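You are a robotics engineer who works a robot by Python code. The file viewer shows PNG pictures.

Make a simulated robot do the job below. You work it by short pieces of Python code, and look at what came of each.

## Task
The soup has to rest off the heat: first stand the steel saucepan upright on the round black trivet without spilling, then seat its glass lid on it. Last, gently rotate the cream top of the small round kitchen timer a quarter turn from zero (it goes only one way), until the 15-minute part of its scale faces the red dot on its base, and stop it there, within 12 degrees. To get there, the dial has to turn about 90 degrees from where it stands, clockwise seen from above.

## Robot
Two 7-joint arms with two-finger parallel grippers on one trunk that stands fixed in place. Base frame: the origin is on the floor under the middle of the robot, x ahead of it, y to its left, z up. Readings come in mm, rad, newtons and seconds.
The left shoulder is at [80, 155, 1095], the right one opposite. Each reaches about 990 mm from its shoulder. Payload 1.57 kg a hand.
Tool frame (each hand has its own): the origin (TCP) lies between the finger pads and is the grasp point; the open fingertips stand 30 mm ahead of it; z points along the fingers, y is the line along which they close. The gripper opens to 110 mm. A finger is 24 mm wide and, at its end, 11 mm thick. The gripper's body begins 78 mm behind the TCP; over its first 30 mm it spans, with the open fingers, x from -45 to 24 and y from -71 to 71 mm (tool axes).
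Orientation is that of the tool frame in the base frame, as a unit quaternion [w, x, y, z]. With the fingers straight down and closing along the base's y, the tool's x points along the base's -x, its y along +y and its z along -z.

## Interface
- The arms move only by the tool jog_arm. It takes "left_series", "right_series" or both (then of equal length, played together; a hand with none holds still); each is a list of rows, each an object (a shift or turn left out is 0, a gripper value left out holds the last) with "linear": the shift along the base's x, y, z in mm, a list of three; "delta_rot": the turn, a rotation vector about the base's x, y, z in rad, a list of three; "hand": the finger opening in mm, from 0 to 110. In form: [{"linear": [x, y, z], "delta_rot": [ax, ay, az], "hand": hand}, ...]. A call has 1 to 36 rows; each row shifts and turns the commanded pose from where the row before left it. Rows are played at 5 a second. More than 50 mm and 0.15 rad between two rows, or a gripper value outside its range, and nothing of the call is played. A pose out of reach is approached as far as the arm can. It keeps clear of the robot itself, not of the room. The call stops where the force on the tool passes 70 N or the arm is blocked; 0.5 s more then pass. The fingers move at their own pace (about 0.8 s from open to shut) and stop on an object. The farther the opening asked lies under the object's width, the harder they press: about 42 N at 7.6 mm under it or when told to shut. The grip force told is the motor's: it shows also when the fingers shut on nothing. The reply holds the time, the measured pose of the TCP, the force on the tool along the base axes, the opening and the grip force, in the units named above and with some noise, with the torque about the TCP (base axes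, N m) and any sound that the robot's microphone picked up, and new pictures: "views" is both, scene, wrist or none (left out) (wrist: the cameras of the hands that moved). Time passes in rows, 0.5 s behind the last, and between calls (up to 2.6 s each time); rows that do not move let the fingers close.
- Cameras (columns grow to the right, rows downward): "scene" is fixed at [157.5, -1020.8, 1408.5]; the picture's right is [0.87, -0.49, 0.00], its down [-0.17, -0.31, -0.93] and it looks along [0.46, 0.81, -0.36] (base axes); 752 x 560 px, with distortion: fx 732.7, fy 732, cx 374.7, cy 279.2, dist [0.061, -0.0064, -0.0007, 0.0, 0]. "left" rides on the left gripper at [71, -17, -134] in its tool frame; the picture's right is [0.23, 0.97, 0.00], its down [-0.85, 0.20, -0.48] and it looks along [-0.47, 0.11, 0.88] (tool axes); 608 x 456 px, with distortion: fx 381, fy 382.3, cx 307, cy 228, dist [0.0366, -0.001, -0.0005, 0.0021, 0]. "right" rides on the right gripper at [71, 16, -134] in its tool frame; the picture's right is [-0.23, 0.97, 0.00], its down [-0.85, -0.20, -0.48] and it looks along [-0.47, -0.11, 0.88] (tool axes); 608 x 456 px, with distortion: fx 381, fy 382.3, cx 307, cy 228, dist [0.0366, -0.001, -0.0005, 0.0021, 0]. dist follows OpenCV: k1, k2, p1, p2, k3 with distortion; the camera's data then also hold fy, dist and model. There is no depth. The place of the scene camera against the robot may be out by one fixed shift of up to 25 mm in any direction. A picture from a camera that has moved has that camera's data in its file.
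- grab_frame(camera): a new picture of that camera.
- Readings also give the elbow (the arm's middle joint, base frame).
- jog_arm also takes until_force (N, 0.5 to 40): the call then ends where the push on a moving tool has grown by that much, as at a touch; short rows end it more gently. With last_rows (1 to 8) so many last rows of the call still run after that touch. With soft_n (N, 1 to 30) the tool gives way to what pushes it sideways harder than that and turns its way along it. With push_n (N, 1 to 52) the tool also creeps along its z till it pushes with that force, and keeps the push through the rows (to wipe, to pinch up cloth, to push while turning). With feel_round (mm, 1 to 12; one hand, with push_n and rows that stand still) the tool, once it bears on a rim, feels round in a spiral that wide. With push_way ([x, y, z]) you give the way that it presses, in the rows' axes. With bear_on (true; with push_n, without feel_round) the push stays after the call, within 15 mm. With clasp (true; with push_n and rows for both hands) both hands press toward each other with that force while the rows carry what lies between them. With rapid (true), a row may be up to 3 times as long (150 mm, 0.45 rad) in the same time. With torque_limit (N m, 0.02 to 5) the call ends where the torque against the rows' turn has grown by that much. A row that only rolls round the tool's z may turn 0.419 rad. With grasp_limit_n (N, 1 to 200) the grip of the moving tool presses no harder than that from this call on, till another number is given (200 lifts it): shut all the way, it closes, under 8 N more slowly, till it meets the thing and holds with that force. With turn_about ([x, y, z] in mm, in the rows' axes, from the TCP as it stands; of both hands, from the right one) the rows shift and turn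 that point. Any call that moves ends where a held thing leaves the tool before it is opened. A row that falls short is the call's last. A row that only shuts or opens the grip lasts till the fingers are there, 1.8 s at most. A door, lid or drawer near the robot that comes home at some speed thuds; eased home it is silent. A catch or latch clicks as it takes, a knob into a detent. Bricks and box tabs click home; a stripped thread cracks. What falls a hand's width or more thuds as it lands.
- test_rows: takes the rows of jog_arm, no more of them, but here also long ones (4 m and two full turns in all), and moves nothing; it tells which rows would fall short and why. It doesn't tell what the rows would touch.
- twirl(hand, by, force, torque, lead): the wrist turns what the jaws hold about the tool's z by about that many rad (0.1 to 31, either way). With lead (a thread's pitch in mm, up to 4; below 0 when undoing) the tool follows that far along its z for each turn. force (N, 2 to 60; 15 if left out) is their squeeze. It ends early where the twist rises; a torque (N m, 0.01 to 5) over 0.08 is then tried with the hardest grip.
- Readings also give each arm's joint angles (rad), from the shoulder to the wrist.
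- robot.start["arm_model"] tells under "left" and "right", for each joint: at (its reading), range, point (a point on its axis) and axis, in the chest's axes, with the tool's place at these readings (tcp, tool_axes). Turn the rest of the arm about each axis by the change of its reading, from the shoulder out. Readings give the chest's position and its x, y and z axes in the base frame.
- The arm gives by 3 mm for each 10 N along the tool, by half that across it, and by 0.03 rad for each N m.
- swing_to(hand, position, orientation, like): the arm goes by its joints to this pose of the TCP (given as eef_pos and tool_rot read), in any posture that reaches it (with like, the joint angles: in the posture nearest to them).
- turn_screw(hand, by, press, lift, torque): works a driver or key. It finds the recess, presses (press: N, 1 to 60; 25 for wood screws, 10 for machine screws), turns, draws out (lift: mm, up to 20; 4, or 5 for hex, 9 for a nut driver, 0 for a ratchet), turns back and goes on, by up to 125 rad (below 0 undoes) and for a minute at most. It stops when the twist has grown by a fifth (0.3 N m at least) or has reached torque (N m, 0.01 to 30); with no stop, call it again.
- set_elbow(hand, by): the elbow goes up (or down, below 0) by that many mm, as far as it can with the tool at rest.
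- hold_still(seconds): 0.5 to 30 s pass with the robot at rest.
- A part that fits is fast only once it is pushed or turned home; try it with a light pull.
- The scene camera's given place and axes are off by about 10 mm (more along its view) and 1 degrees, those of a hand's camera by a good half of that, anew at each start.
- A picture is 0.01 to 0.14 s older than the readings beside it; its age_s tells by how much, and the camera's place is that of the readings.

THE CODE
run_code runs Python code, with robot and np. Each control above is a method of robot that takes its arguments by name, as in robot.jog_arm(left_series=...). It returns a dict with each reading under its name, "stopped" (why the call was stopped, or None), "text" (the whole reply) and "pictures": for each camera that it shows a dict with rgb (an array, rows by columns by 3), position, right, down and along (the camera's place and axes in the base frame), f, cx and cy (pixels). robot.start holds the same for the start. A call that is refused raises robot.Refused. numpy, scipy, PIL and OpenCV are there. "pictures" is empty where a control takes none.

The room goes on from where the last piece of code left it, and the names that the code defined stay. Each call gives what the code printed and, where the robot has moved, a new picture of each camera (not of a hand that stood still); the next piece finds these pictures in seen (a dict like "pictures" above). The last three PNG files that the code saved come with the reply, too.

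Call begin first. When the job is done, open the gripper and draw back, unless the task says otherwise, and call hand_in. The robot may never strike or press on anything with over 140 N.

Request:
begin()

```text
The code runs in /workdir/runs/start0.
time: 0.0
left_eef_pos: [512.3, -1.9, 1201.9]
left_tool_rot: [-0.001, 0.001, 1.0, -0.001]
left_ft_force: [-0.7, 0.0, -0.1]
left_ft_torque: [0.03, -0.02, 0.01]
left_opening: 110.1
left_finger_force: 0.1
left_joint angles: [-0.475, 0.243, -0.024, 1.581, -0.141, 1.389, 0.48]
left_elbow: [196.5, 156.9, 1469.6]
right_eef_pos: [418.5, -403.9, 1217.0]
right_tool_rot: [-0.001, 0.0, 1.0, 0.001]
right_ft_force: [0.1, 0.0, -0.2]
right_ft_torque: [0.01, 0.0, 0.02]
right_opening: 109.9
right_finger_force: 0.0
right_joint angles: [0.508, -0.012, -0.003, 1.669, -0.141, 1.407, -0.492]
right_elbow: [110.7, -237.7, 1479.8]
chest position: [83.6, -0.3, 1095.2]
chest axes: [[1.0, 0.0, -0.0025], [0.0, 1.0, 0.0008], [0.0025, -0.0008, 1.0]]
at 0 s; pictures: scene, right, left
```

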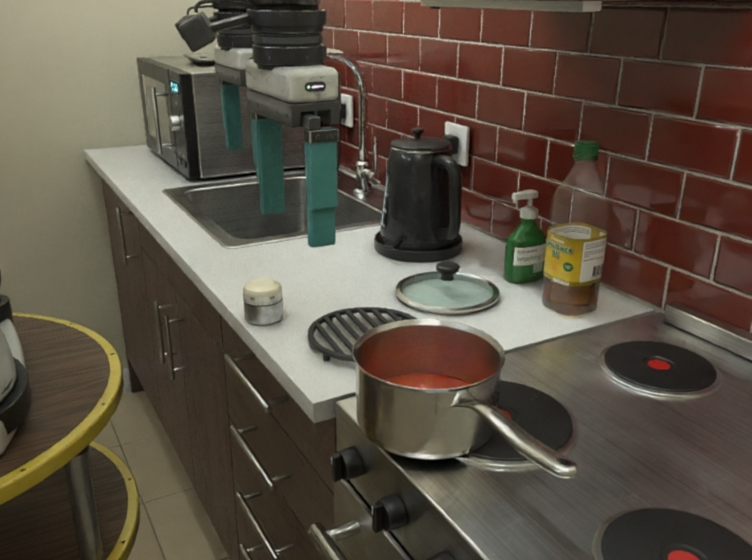

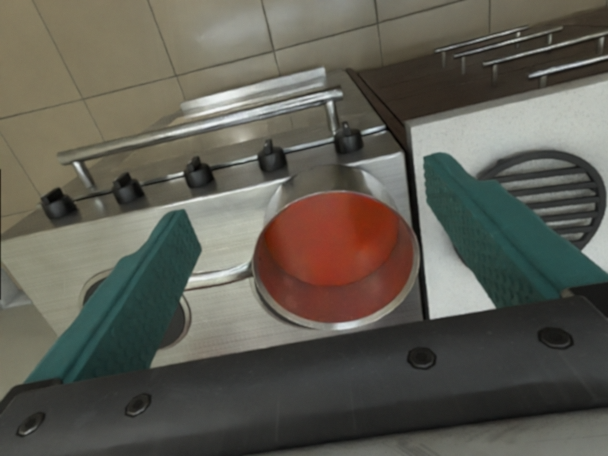

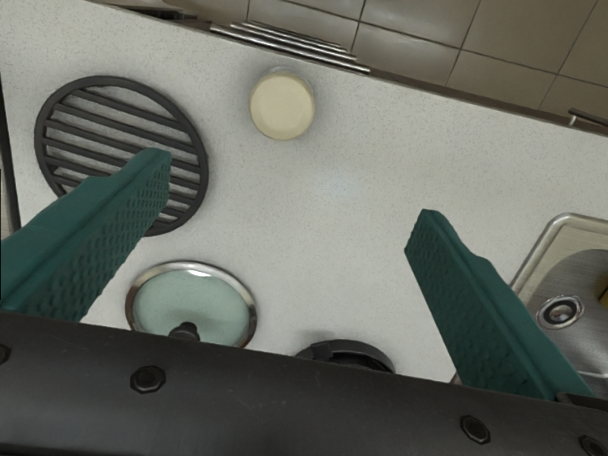

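```python
import cv2, json
from PIL import Image
s=robot.start
print(s.keys())
for k,p in s['pictures'].items():
    print(k,{a:(b if a!='rgb' else b.shape) for a,b in p.items()})
print(json.dumps(s['arm_model'],default=str))
import os
print(os.getcwd(), os.listdir('.'))
def save(p,name,box=None,sc=1):
    im=p['rgb'] if isinstance(p,dict) else p
    if box is not None:
        x0,y0,x1,y1=box; im=im[y0:y1,x0:x1]
    if sc!=1: im=cv2.resize(im,None,fx=sc,fy=sc,interpolation=cv2.INTER_CUBIC)
    Image.fromarray(im).save(name)
P0=s['pictures']
save(P0['scene'],'a.png',(220,220,620,500),3)
save(P0['right'],'b.png',None,2)
save(P0['left'],'c.png',None,2)
```

```text
dict_keys(['stopped', 'text', 'time', 'left_eef_pos', 'left_tool_rot', 'left_ft_force', 'left_ft_torque', 'left_opening', 'left_finger_force', 'left_joint angles', 'left_elbow', 'right_eef_pos', 'right_tool_rot', 'right_ft_force', 'right_ft_torque', 'right_opening', 'right_finger_force', 'right_joint angles', 'right_elbow', 'chest position', 'chest axes', 'pictures', 'arm_model'])
scene {'position': array([  157.5, -1020.8,  1408.5]), 'right': array([ 0.8723, -0.489 ,  0.    ]), 'down': array([-0.1746, -0.3114, -0.9341]), 'along': array([ 0.4568,  0.8148, -0.357 ]), 'f': 732.7, 'cx': 374.7, 'cy': 279.2, 'fy': 732.0, 'dist': array([ 0.061 , -0.0064, -0.0007,  0.    ,  0.    ]), 'model': 'radial', 'age_s': 0.045, 'rgb': (560, 752, 3)}
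right {'position': array([ 347.2, -389.8, 1351.1]), 'right': array([2.282e-01, 9.736e-01, 6.000e-04]), 'down': array([ 0.8549, -0.2006,  0.4784]), 'along': array([ 0.4659, -0.1086, -0.8782]), 'f': 381.0, 'cx': 307.0, 'cy': 228.0, 'fy': 382.3, 'dist': array([ 0.0366, -0.001 , -0.0005,  0.0021,  0.    ]), 'model': 'radial', 'age_s': 0.053, 'rgb': (456, 608, 3)}
left {'position': array([ 441.6,  -18.6, 1335.1]), 'right': array([-0.2259,  0.9741,  0.001 ]), 'down': array([0.8558, 0.198 , 0.478 ]), 'along': array([ 0.4654,  0.1088, -0.8784]), 'f': 381.0, 'cx': 307.0, 'cy': 228.0, 'fy': 382.3, 'dist': array([ 0.0366, -0.001 , -0.0005,  0.0021,  0.    ]), 'model': 'radial', 'age_s': 0.038, 'rgb': (456, 608, 3)}
{"left": {"at": [-0.47421, 0.24278, -0.02461, 1.58057, -0.14102, 1.38876, 0.48049], "range": [[-2.25147, 2.25147], [-1.46608, 2.05949], [-2.56563, 2.56563], [0.03491, 2.56563], [-2.86234, 2.86234], [-2.00713, 2.00713], [-3.00197, 3.00197]], "point": [[-2.4, 131.8, -147.9], [-2.7, 155.8, 0.2], [22.1, 161.4, 115.1], [113.9, 156.8, 376.6], [219.5, 107.8, 394.5], [426.0, 0.3, 352.6], [426.3, 0.2, 282.6]], "axis": [[-0.0025, 0.1601, 0.9871], [0.4569, 0.8782, -0.1413], [-0.2114, -0.047, -0.9762], [0.4355, 0.8897, -0.1372], [-0.8729, 0.4546, 0.1771], [0.4621, 0.8868, 0.0011], [-0.004, 0.0008, 1.0]], "slides": [false, false, false, false, false, false, false], "tcp": [426.9, 0.1, 109.6], "tool_axes": [[-1.0, 0.0, -0.004], [0.0, 1.0, -0.0008], [0.004, -0.0008, -1.0]]}, "right": {"at": [0.50737, -0.01169, -0.00279, 1.66784, -0.14067, 1.40691, -0.49271], "range": [[-2.25147, 2.25147], [-1.46608, 2.05949], [-2.56563, 2.56563], [0.03491, 2.56563], [-2.86234, 2.86234], [-2.00713, 2.00713], [-3.00197, 3.00197]], "point": [[-2.4, -130.4, -147.7], [-2.7, -154.2, 0.4], [-4.2, -172.2, 116.7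], [25.9, -232.8, 385.5], [125.5, -292.4, 405.5], [331.2, -402.8, 367.8], [331.5, -402.9, 297.8]], "axis": [[0.0025, 0.1586, -0.9873], [0.4855, 0.863, 0.1398], [-0.0127, -0.1529, 0.9881], [0.488, 0.8616, 0.1396], [0.8699, -0.4669, -0.1592], [0.4731, 0.881, 0.0013], [0.0041, -0.0008, -1.0]], "slides": [false, false, false, false, false, false, false], "tcp": [332.2, -403.0, 124.8], "tool_axes": [[-1.0, 0.0001, -0.0041], [0.0001, 1.0, -0.0008], [0.0041, -0.0008, -1.0]]}}
/workdir/runs/start0 ['now.json', '.link', '.new', '.mark', '.shown', 'printed.txt', 'pics']
at 0 s; pictures: a.png, b.png, c.png
```

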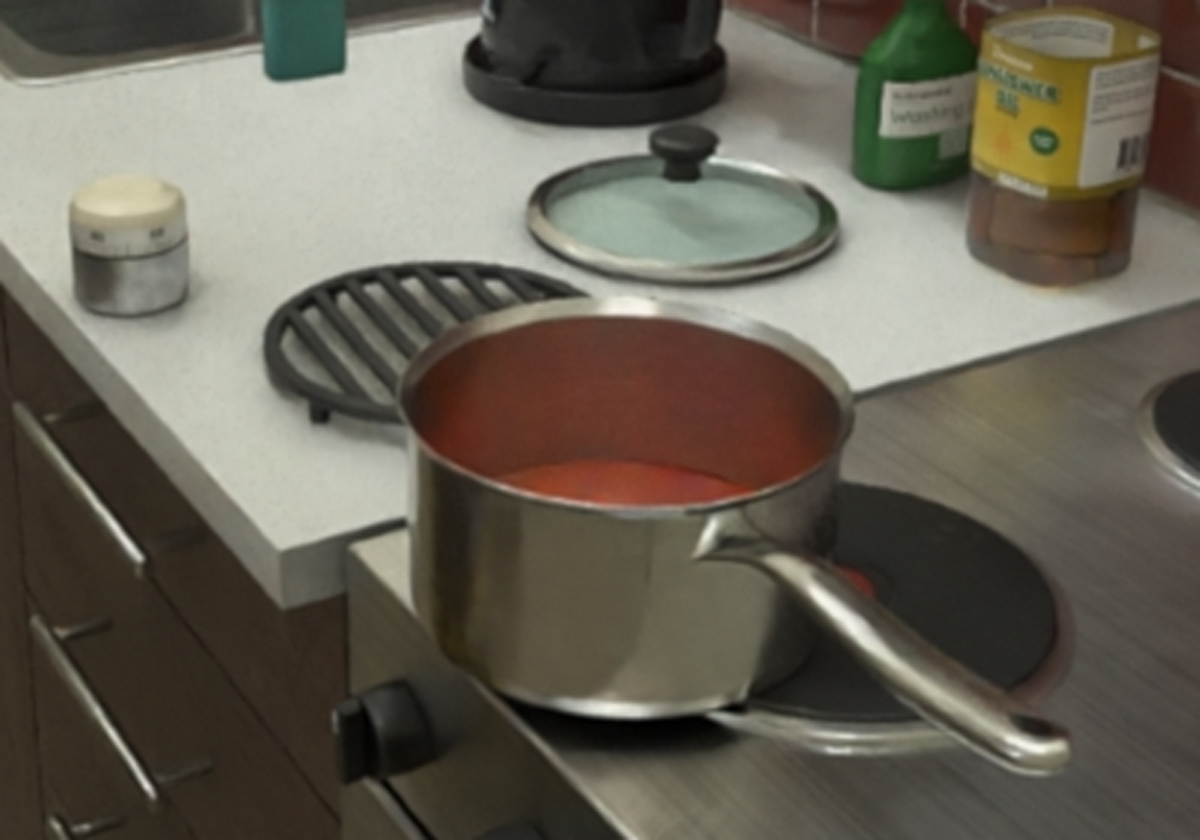

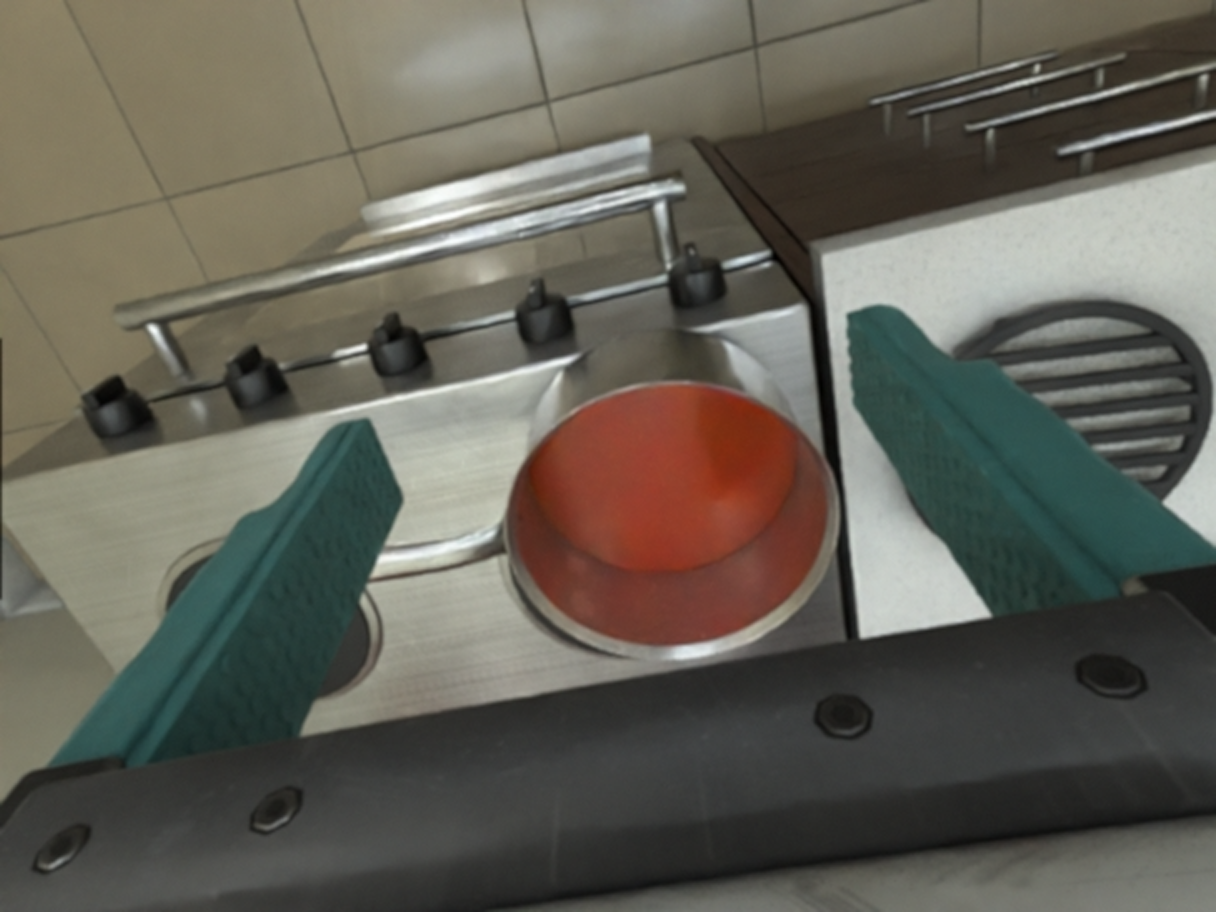

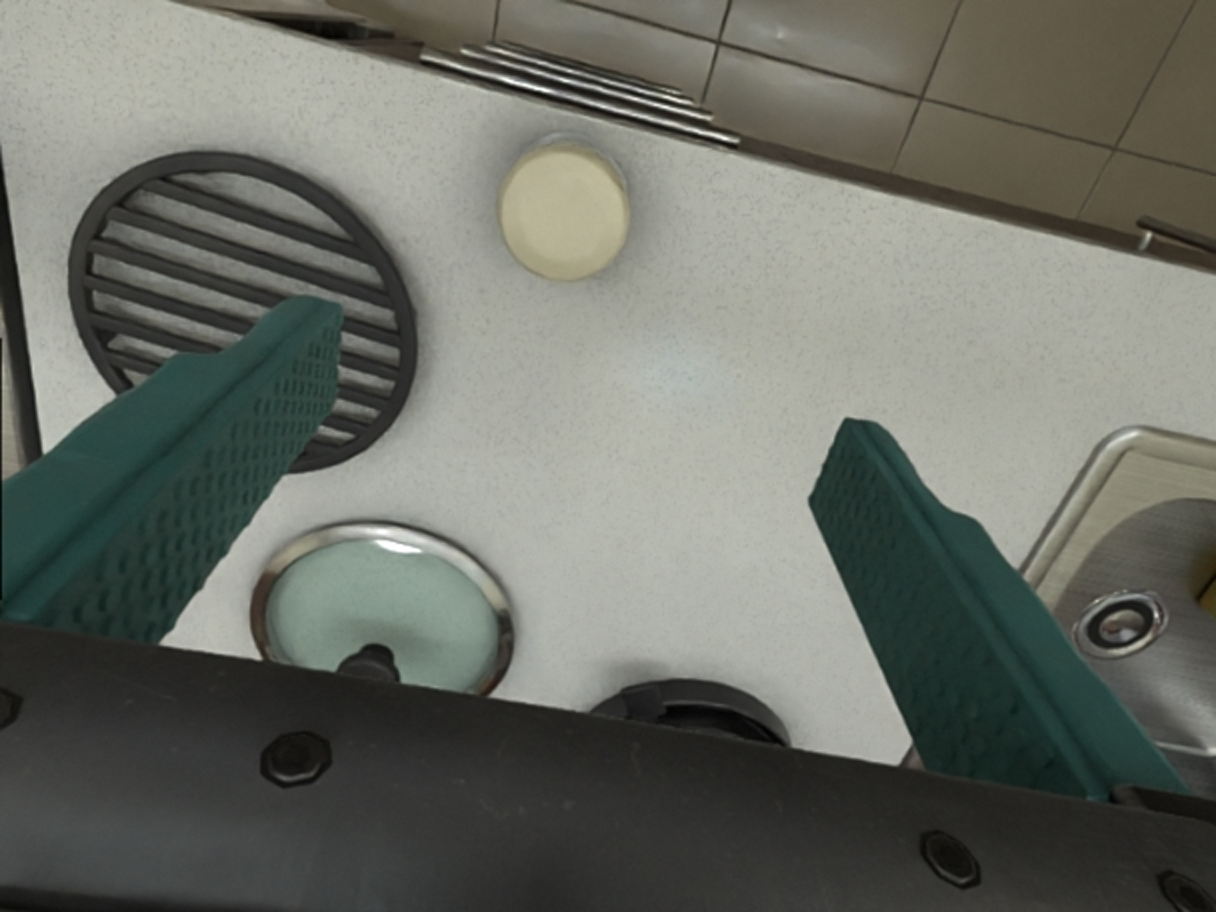

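```python
from scipy.spatial.transform import Rotation as Rot
from scipy.optimize import least_squares
def KD(p):
    return np.array([[p['f'],0,p['cx']],[0,p.get('fy',p['f']),p['cy']],[0,0,1.]]), np.array(p['dist'],float)
def Rc(p): return np.array([p['right'],p['down'],p['along']],float)
def ray(p,uv):
    K,D=KD(p)
    n=cv2.undistortPoints(np.array([[uv]],float),K,D)[0,0]
    d=Rc(p).T@np.array([n[0],n[1],1.]); return np.array(p['position'],float),d/np.linalg.norm(d)
def onz(p,uv,z):
    o,d=ray(p,uv); return o+d*(z-o[2])/d[2]
def proj(p,X):
    X=np.atleast_2d(np.array(X,float)); K,D=KD(p)
    c=(X-np.array(p['position']))@Rc(p).T
    return cv2.projectPoints(c,np.zeros(3),np.zeros(3),K,D)[0][:,0]
def tri(*obs):
    A=np.zeros((3,3));b=np.zeros(3);rs=[]
    for p,uv in obs:
        o,d=ray(p,uv);M=np.eye(3)-np.outer(d,d);A+=M;b+=M@o;rs.append((o,M))
    X=np.linalg.solve(A,b)
    return X.round(1),[round(float(np.linalg.norm(M@(X-o))),1) for o,M in rs]
S,R_,L_=P0['scene'],P0['right'],P0['left']
print('timer top',tri((S,(262.5,285)),(L_,(282,107))))
print('counter corner',tri((S,(313,404)),(R_,(410,126))))
print('lid ctr',tri((S,(448,292)),(L_,(191,311))))
print('trivet',tri((S,(367,332)),(L_,(121,156))))
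print('pan rim',tri((S,(429,355)),(R_,(335.5,260))))
print('handle root',tri((S,(463,402)),(R_,(250,269))))
```

```text
timer top (array([514.4, -25.4, 999.2]), [4.2, 4.2])
counter corner (array([ 469.2, -308.2,  950.5]), [2.1, 2.1])
lid ctr (array([811.1, -92.9, 948.2]), [7.9, 7.9])
trivet (array([ 610.8, -177.6,  957.5]), [6.8, 6.8])
pan rim (array([ 563. , -411.1, 1035.4]), [5.9, 5.9])
handle root (array([ 552.7, -498. , 1027. ]), [0.3, 0.3])
at 0 s; pictures: none, as the robot has not moved
```

```python
last=dict(robot.start)
LOG=[]
def q2R(q): return Rot.from_quat([q[1],q[2],q[3],q[0]])
def R2q(R): q=R.as_quat(); return [q[3],q[0],q[1],q[2]]
def pose(h): return np.array(last[h+'_eef_pos'],float), q2R(last[h+'_tool_rot'])
DOWN=q2R([0,0,1,0])
def yawR(deg): return Rot.from_euler('z',deg,degrees=True)*DOWN
def upd(r,h=None,quiet=False):
    for k,v in r.items():
        if k!='pictures': last[k]=v
    if not quiet:
        for hh in ([h] if h else ['left','right']):
            p,R=pose(hh)
            print(hh,'t',r.get('time'),'pos',p,'z',R.as_matrix()[:,2].round(3),'y',R.as_matrix()[:,1].round(3),'F',r[hh+'_ft_force'],'T',r[hh+'_ft_torque'],'open',r[hh+'_opening'],r[hh+'_finger_force'],'stop',r['stopped'])
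        for ln in r['text'].split('\n'):
            if 'sound' in ln.lower() or 'short' in ln.lower() or 'mean' in ln.lower(): print('   ',ln)
    return r
def mkrows(dp,rv,step=30,rstep=0.12,hand=None,n=None,smooth=False):
    dp=np.array(dp,float);rv=np.array(rv,float)
    k=1.6 if smooth else 1
    if n is None: n=max(1,int(np.ceil(max(k*np.linalg.norm(dp)/step,k*np.linalg.norm(rv)/rstep))))
    if smooth:
        s=(1-np.cos(np.linspace(0,np.pi,n+1)))/2; w=np.diff(s)
    else: w=np.ones(n)/n
    rows=[]
    for a in w:
        r={'linear':(dp*a).tolist(),'delta_rot':(rv*a).tolist()}
        if hand is not None: r['hand']=hand
        rows.append(r)
    return rows
def jog(h,rows,quiet=False,**kw):
    return upd(robot.jog_arm(**{h+'_series':rows},**kw),h,quiet)
def goto(h,pos=None,R=None,step=30,rstep=0.12,hand=None,smooth=False,still=1,quiet=False,**kw):
    p,Rn=pose(h)
    dp=np.zeros(3) if pos is None else np.array(pos,float)-p
    rv=np.zeros(3) if R is None else (R*Rn.inv()).as_rotvec()
    rows=mkrows(dp,rv,step,rstep,hand,smooth=smooth)+[{}]*still
    r=None
    while rows:
        r=jog(h,rows[:36],quiet=quiet,**kw); rows=rows[36:]
        if r['stopped']: break
    return r
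def snap(cam,tag=None):
    r=robot.grab_frame(camera=cam); p=r['pictures'][cam]
    for k,v in r.items():
        if k!='pictures': last[k]=v
    if cam!='scene':
        p['tcp'],p['Rt']=pose(cam)
    p['cam']=cam;p['tag']=tag
    LOG.append(p); return p
r0=snap('right','r0'); l0=snap('left','l0'); s0=snap('scene','s0')
goto('right',[430,-560,1230])
r1=snap('right','r1')
save(r1,'a.png',None,2)
```

```text
right t 2.2 pos [ 428.3 -559.7 1229.2] z [-0.002  0.004 -1.   ] y [0.    1.    0.004] F [-0.1, -0.2, -1.1] T [0.0, 0.02, 0.02] open 109.9 0.1 stop None
at 2 s; pictures: scene, right, a.png
```

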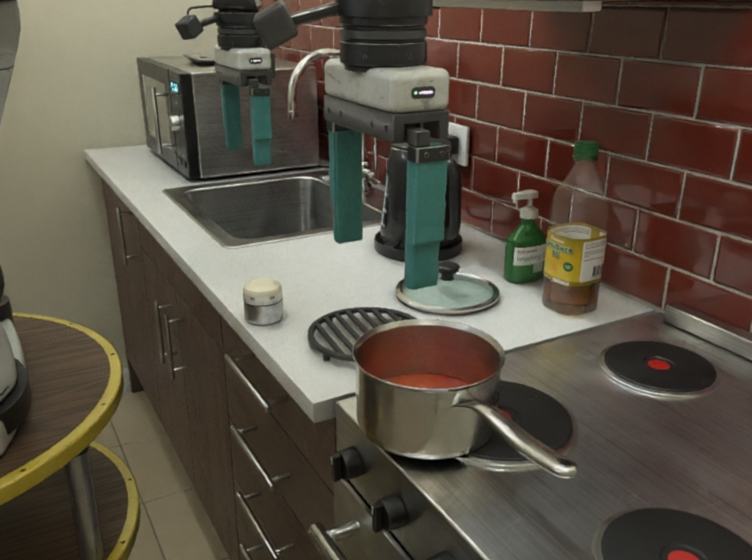

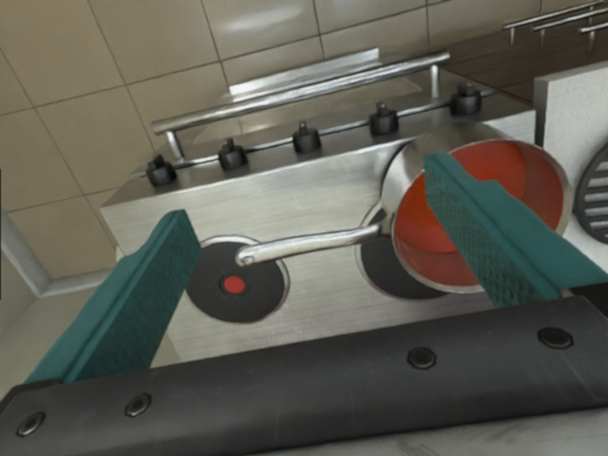

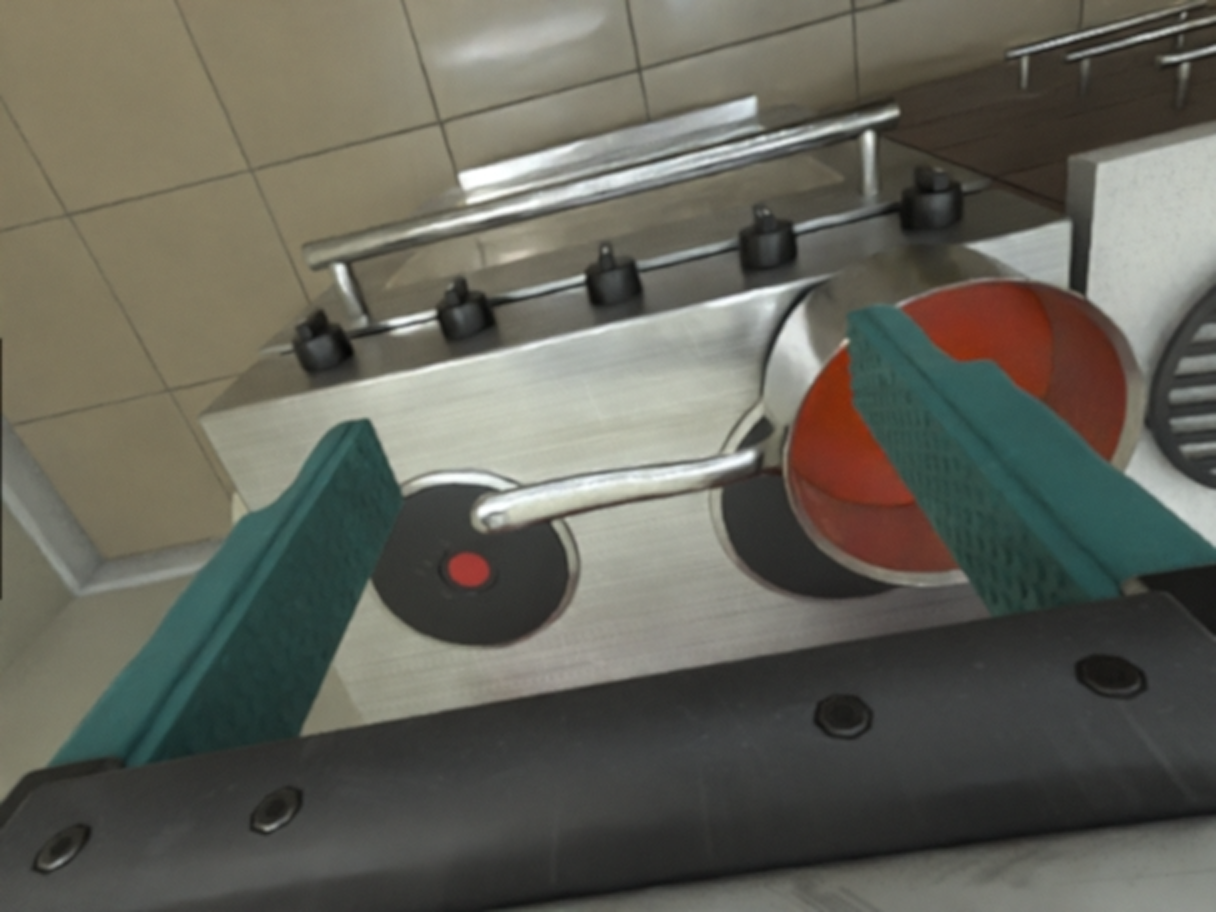

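```python
goto('right',[480,-560,1130])
r2=snap('right','r2')
save(r2,'a.png',None,2)
goto('right',[520,-500,1200],yawR(45))
r3=snap('right','r3')
save(r3,'b.png',None,2)
goto('right',[540,-400,1220],yawR(0))
r4=snap('right','r4')
save(r4,'c.png',None,2)
print(last['right_joint angles'],last['right_elbow'])
```

```text
right t 3.6 pos [ 479.3 -561.5 1132.1] z [-0.002  0.004 -1.   ] y [0.    1.    0.004] F [-0.5, -0.3, -0.6] T [-0.02, 0.04, 0.02] open 109.9 0.1 stop None
right t 5.5 pos [ 521.4 -500.6 1200.5] z [ 0.005 -0.002 -1.   ] y [-0.707  0.707 -0.005] F [-0.6, -0.3, 0.4] T [-0.01, -0.01, 0.0] open 109.9 0.0 stop None
right t 7.5 pos [ 539.5 -398.  1219.5] z [ 0.  0. -1.] y [0. 1. 0.] F [-0.3, 0.9, -0.1] T [0.01, 0.03, -0.01] open 109.9 0.0 stop None
[0.356, 0.269, -0.028, 1.311, -0.141, 1.499, -0.377] [210.0, -263.6, 1449.6]
at 7 s; pictures: scene, right, a.png, b.png, c.png
```

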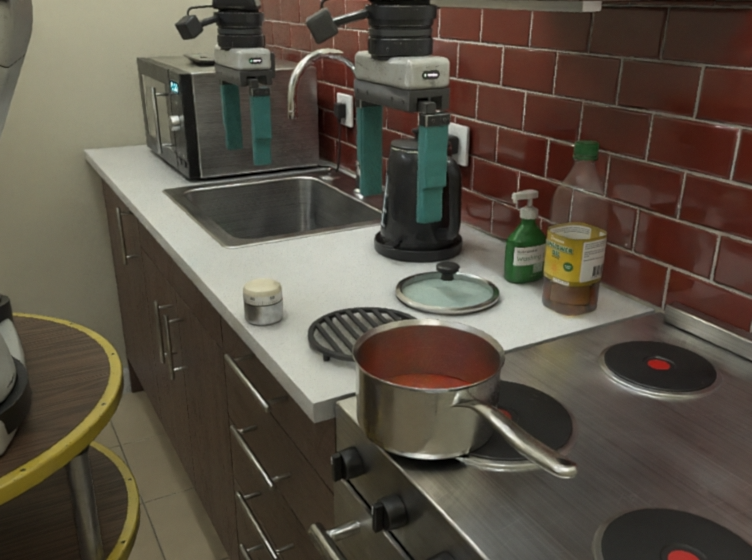

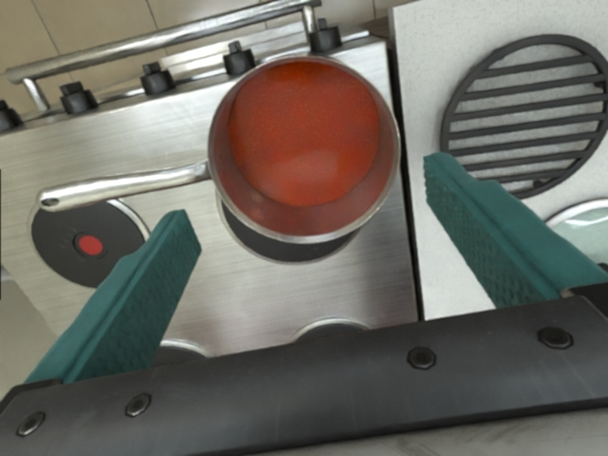

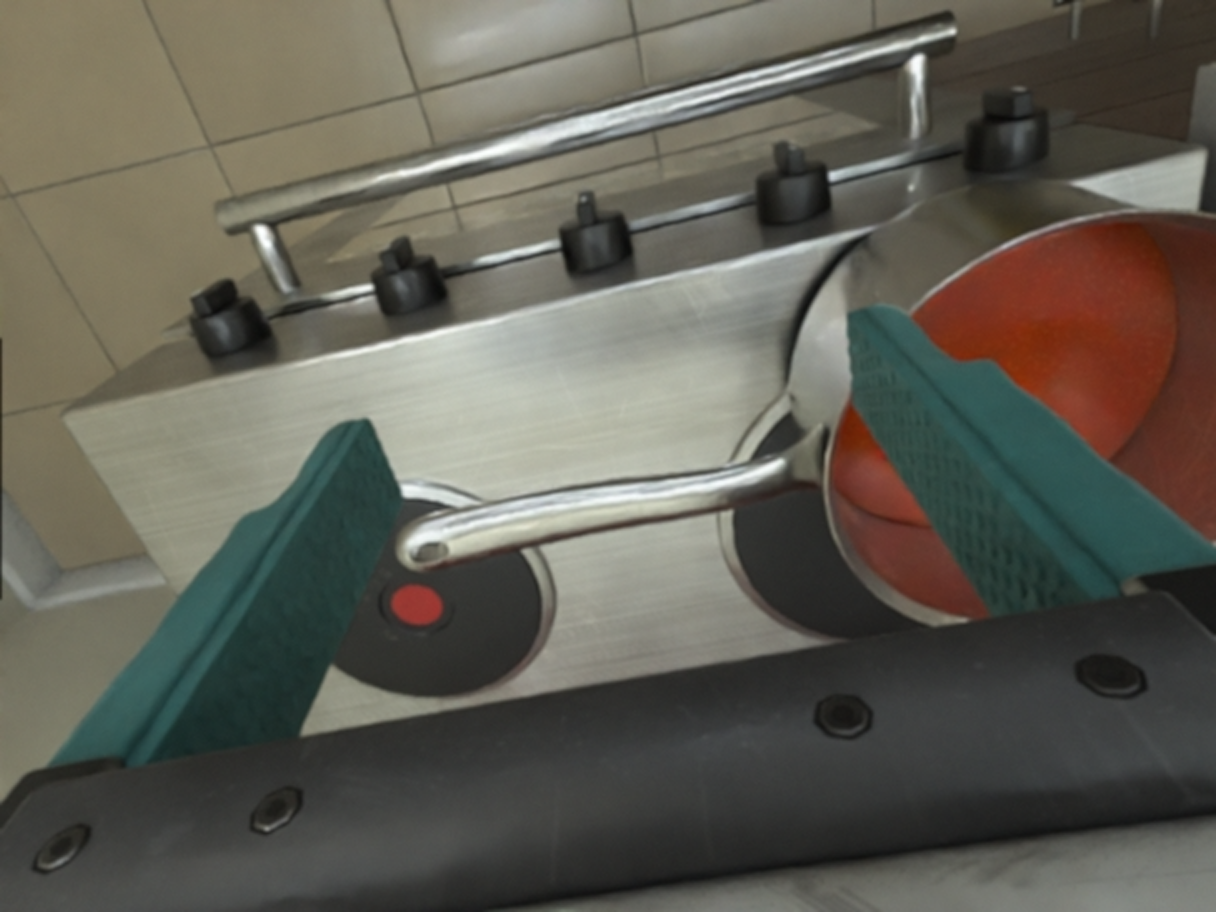

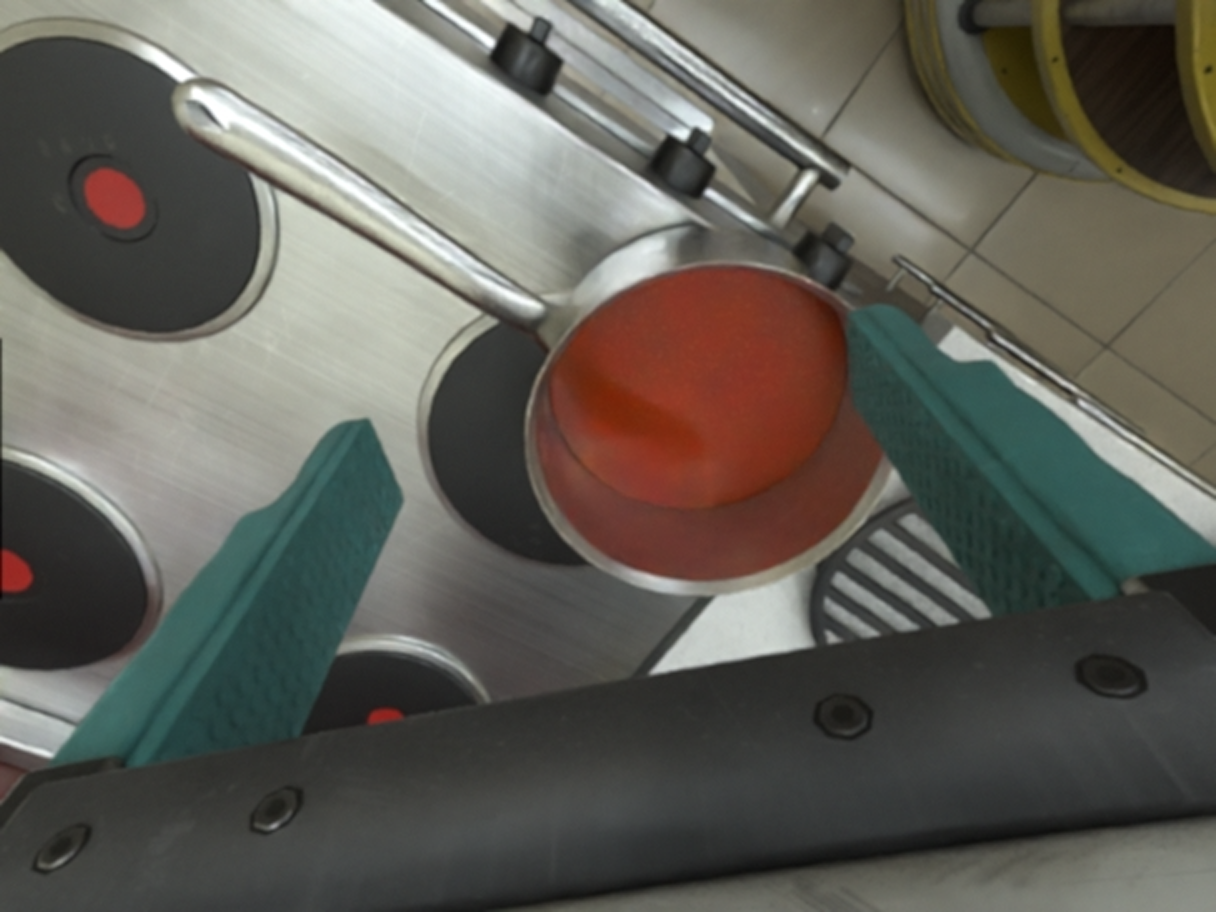

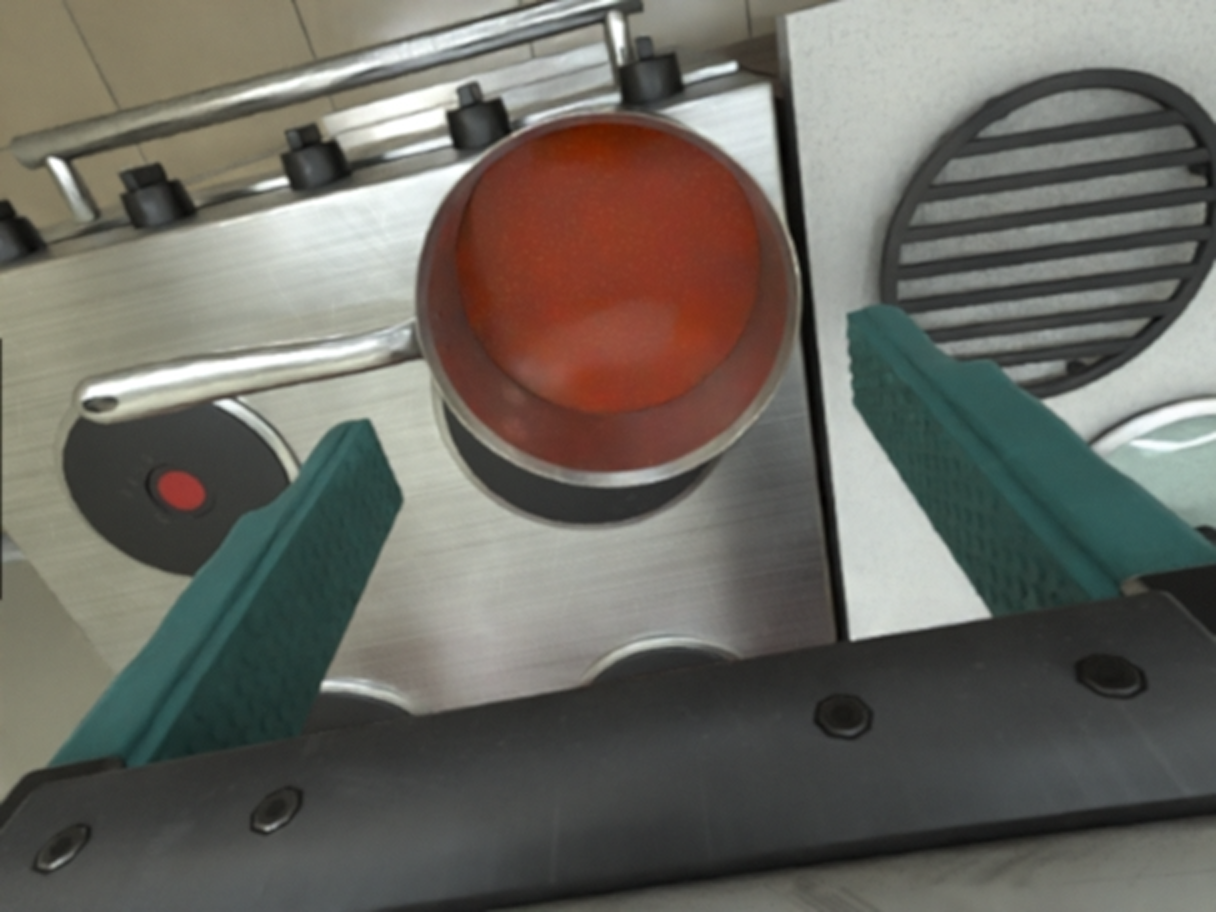

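```python
def h2(u,v): return (u/2-0.25,v/2-0.25)
print('reddot',tri((r1,h2(467,569)),(r2,h2(417,605)),(r3,h2(115,198)),(r4,h2(181,490))))
print('stove corner',tri((r0,h2(806,305)),(r1,h2(1069,220)),(r2,h2(1205,149)),(r4,h2(771,83))))
print('counter corner',tri((r0,h2(820,253)),(r1,h2(1095,163)),(r4,h2(787,16))))
print('hole',tri((r1,h2(497,519)),(r2,h2(430,551)),(r3,h2(203,112)),(r4,h2(100,404))))
print('root',tri((r1,h2(762,460)),(r2,h2(790,467)),(r3,h2(541,315)),(r4,h2(412,340))))
def fitcircle(obs,x0):
    def res(x):
        out=[]
        for p,uvs in obs:
            for uv in uvs:
                X=onz(p,uv,x[2]); out.append(np.hypot(X[0]-x[0],X[1]-x[1])-x[3])
        return np.array(out)
    r=least_squares(res,x0); return r.x.round(1),r.fun.round(1)
rim=[(r0,[h2(*a) for a in [(503,530),(680,381),(839,510),(660,660),(560,422),(790,425),(555,620),(790,610)]]),
 (r4,[h2(*a) for a in [(416,300),(605,111),(801,290),(610,487),(470,166),(748,168),(470,430),(745,428)]]),
 (r3,[h2(*a) for a in [(525,430),(720,262),(700,594),(580,553),(850,543),(590,312)]]),
 (r1,[h2(*a) for a in [(782,460),(1000,279),(1146,390),(920,586),(820,545)]])]
print(fitcircle(rim,[560,-410,1035,85]))
soup=[(r4,[h2(*a) for a in [(457,260),(610,413),(760,260),(500,365),(720,362)]]),(r3,[h2(*a) for a in [(550,400),(690,508),(600,478),(800,462)]]),(r0,[h2(*a) for a in [(531,470),(660,571),(797,460),(570,538),(750,538)]])]
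print(fitcircle(soup,[560,-410,985,80]))
triv=[(r4,[h2(*a) for a in [(881,280),(1100,68),(1040,398),(960,125),(1180,315)]]),(l0,[h2(*a) for a in [(68,270),(205,151),(417,340),(310,472),(350,215),(100,370)]])]
print(fitcircle(triv,[610,-180,960,85]))
```

```text
reddot (array([ 658.6, -719.9,  920. ]), [2.6, 0.6, 2.8, 1.1])
stove corner (array([ 508.5, -310.4,  908.3]), [0.1, 0.8, 0.8, 0.8])
counter corner (array([ 480.4, -298.7,  906.8]), [0.4, 0.1, 0.4])
hole (array([ 561.9, -654.6, 1021.1]), [0.9, 0.5, 0.8, 0.9])
root (array([ 571.4, -509.6,  997.1]), [0.9, 0.8, 1.4, 0.4])
(array([ 576.9, -412.5, 1018.2,   86.9]), array([ 1.8,  1. ,  0.1, -0.4,  0.4, -1.9, -1.7, -3.3, -0.6, -0.5,  0.7,
        1. , -0.2,  0.5,  0.5, -0.4, -0.6, -2. ,  0.6,  0.6,  4.3, -2.7,
        4.1,  0.2, -1.5, -0.4,  0.4]))
(array([ 577.4, -412.4,  939.7,   82.2]), array([ 0.4,  0.9, -0.3,  0.1, -0.6, -0. ,  2.2,  0.7,  0.7,  0.1, -0.4,
       -0.3, -1.2, -2.2]))
(array([ 621.4, -180.7,  936.4,   88.6]), array([-1.1, -1.6, -2.2, -0.5, -1.5,  1.4,  0.6,  2. ,  1.8, -0. ,  1. ]))
at 7 s; pictures: none, as the robot has not moved
```

```python
goto('right',[450,-520,1220],yawR(0))
goto('left',[620,-140,1200])
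l1=snap('left','l1'); save(l1,'a.png',None,2)
goto('left',[740,-110,1170])
l2=snap('left','l2'); save(l2,'b.png',None,2)
goto('left',[600,-200,1200],yawR(-50))
l3=snap('left','l3'); save(l3,'c.png',None,2)
print(last['left_joint angles'],last['left_elbow'])
```

```text
right t 9.2 pos [ 451.4 -518.4 1218.5] z [ 0.002  0.    -1.   ] y [-0.004  1.    -0.   ] F [-0.4, 0.1, 0.0] T [0.01, -0.01, -0.03] open 109.9 0.0 stop None
left t 11.6 pos [ 620.2 -138.5 1201.5] z [-0.002  0.    -1.   ] y [ 0.002  1.    -0.   ] F [0.6, 0.1, 0.4] T [0.0, 0.0, -0.02] open 110.1 0.0 stop None
left t 13.1 pos [ 692.1 -120.4 1181.5] z [-0.002  0.    -1.   ] y [ 0.002  1.    -0.   ] F [-0.1, -0.2, -0.4] T [0.0, 0.01, 0.02] open 110.1 0.0 stop None
    left hand out of reach, approached as far as the arm can: row 4 (row 4: the arm is stretched; short by 27.0 mm and 0.0 rad)
left t 15.4 pos [ 596.8 -198.2 1200.4] z [ 0.  0. -1.] y [0.767 0.642 0.   ] F [0.3, -0.2, -0.3] T [0.02, -0.02, -0.01] open 110.1 0.1 stop None
[-0.609, 0.787, 0.143, 0.784, -0.223, 1.677, -0.171] [325.3, 20.4, 1368.1]
at 15 s; pictures: scene, right, left, a.png, b.png, c.png
```

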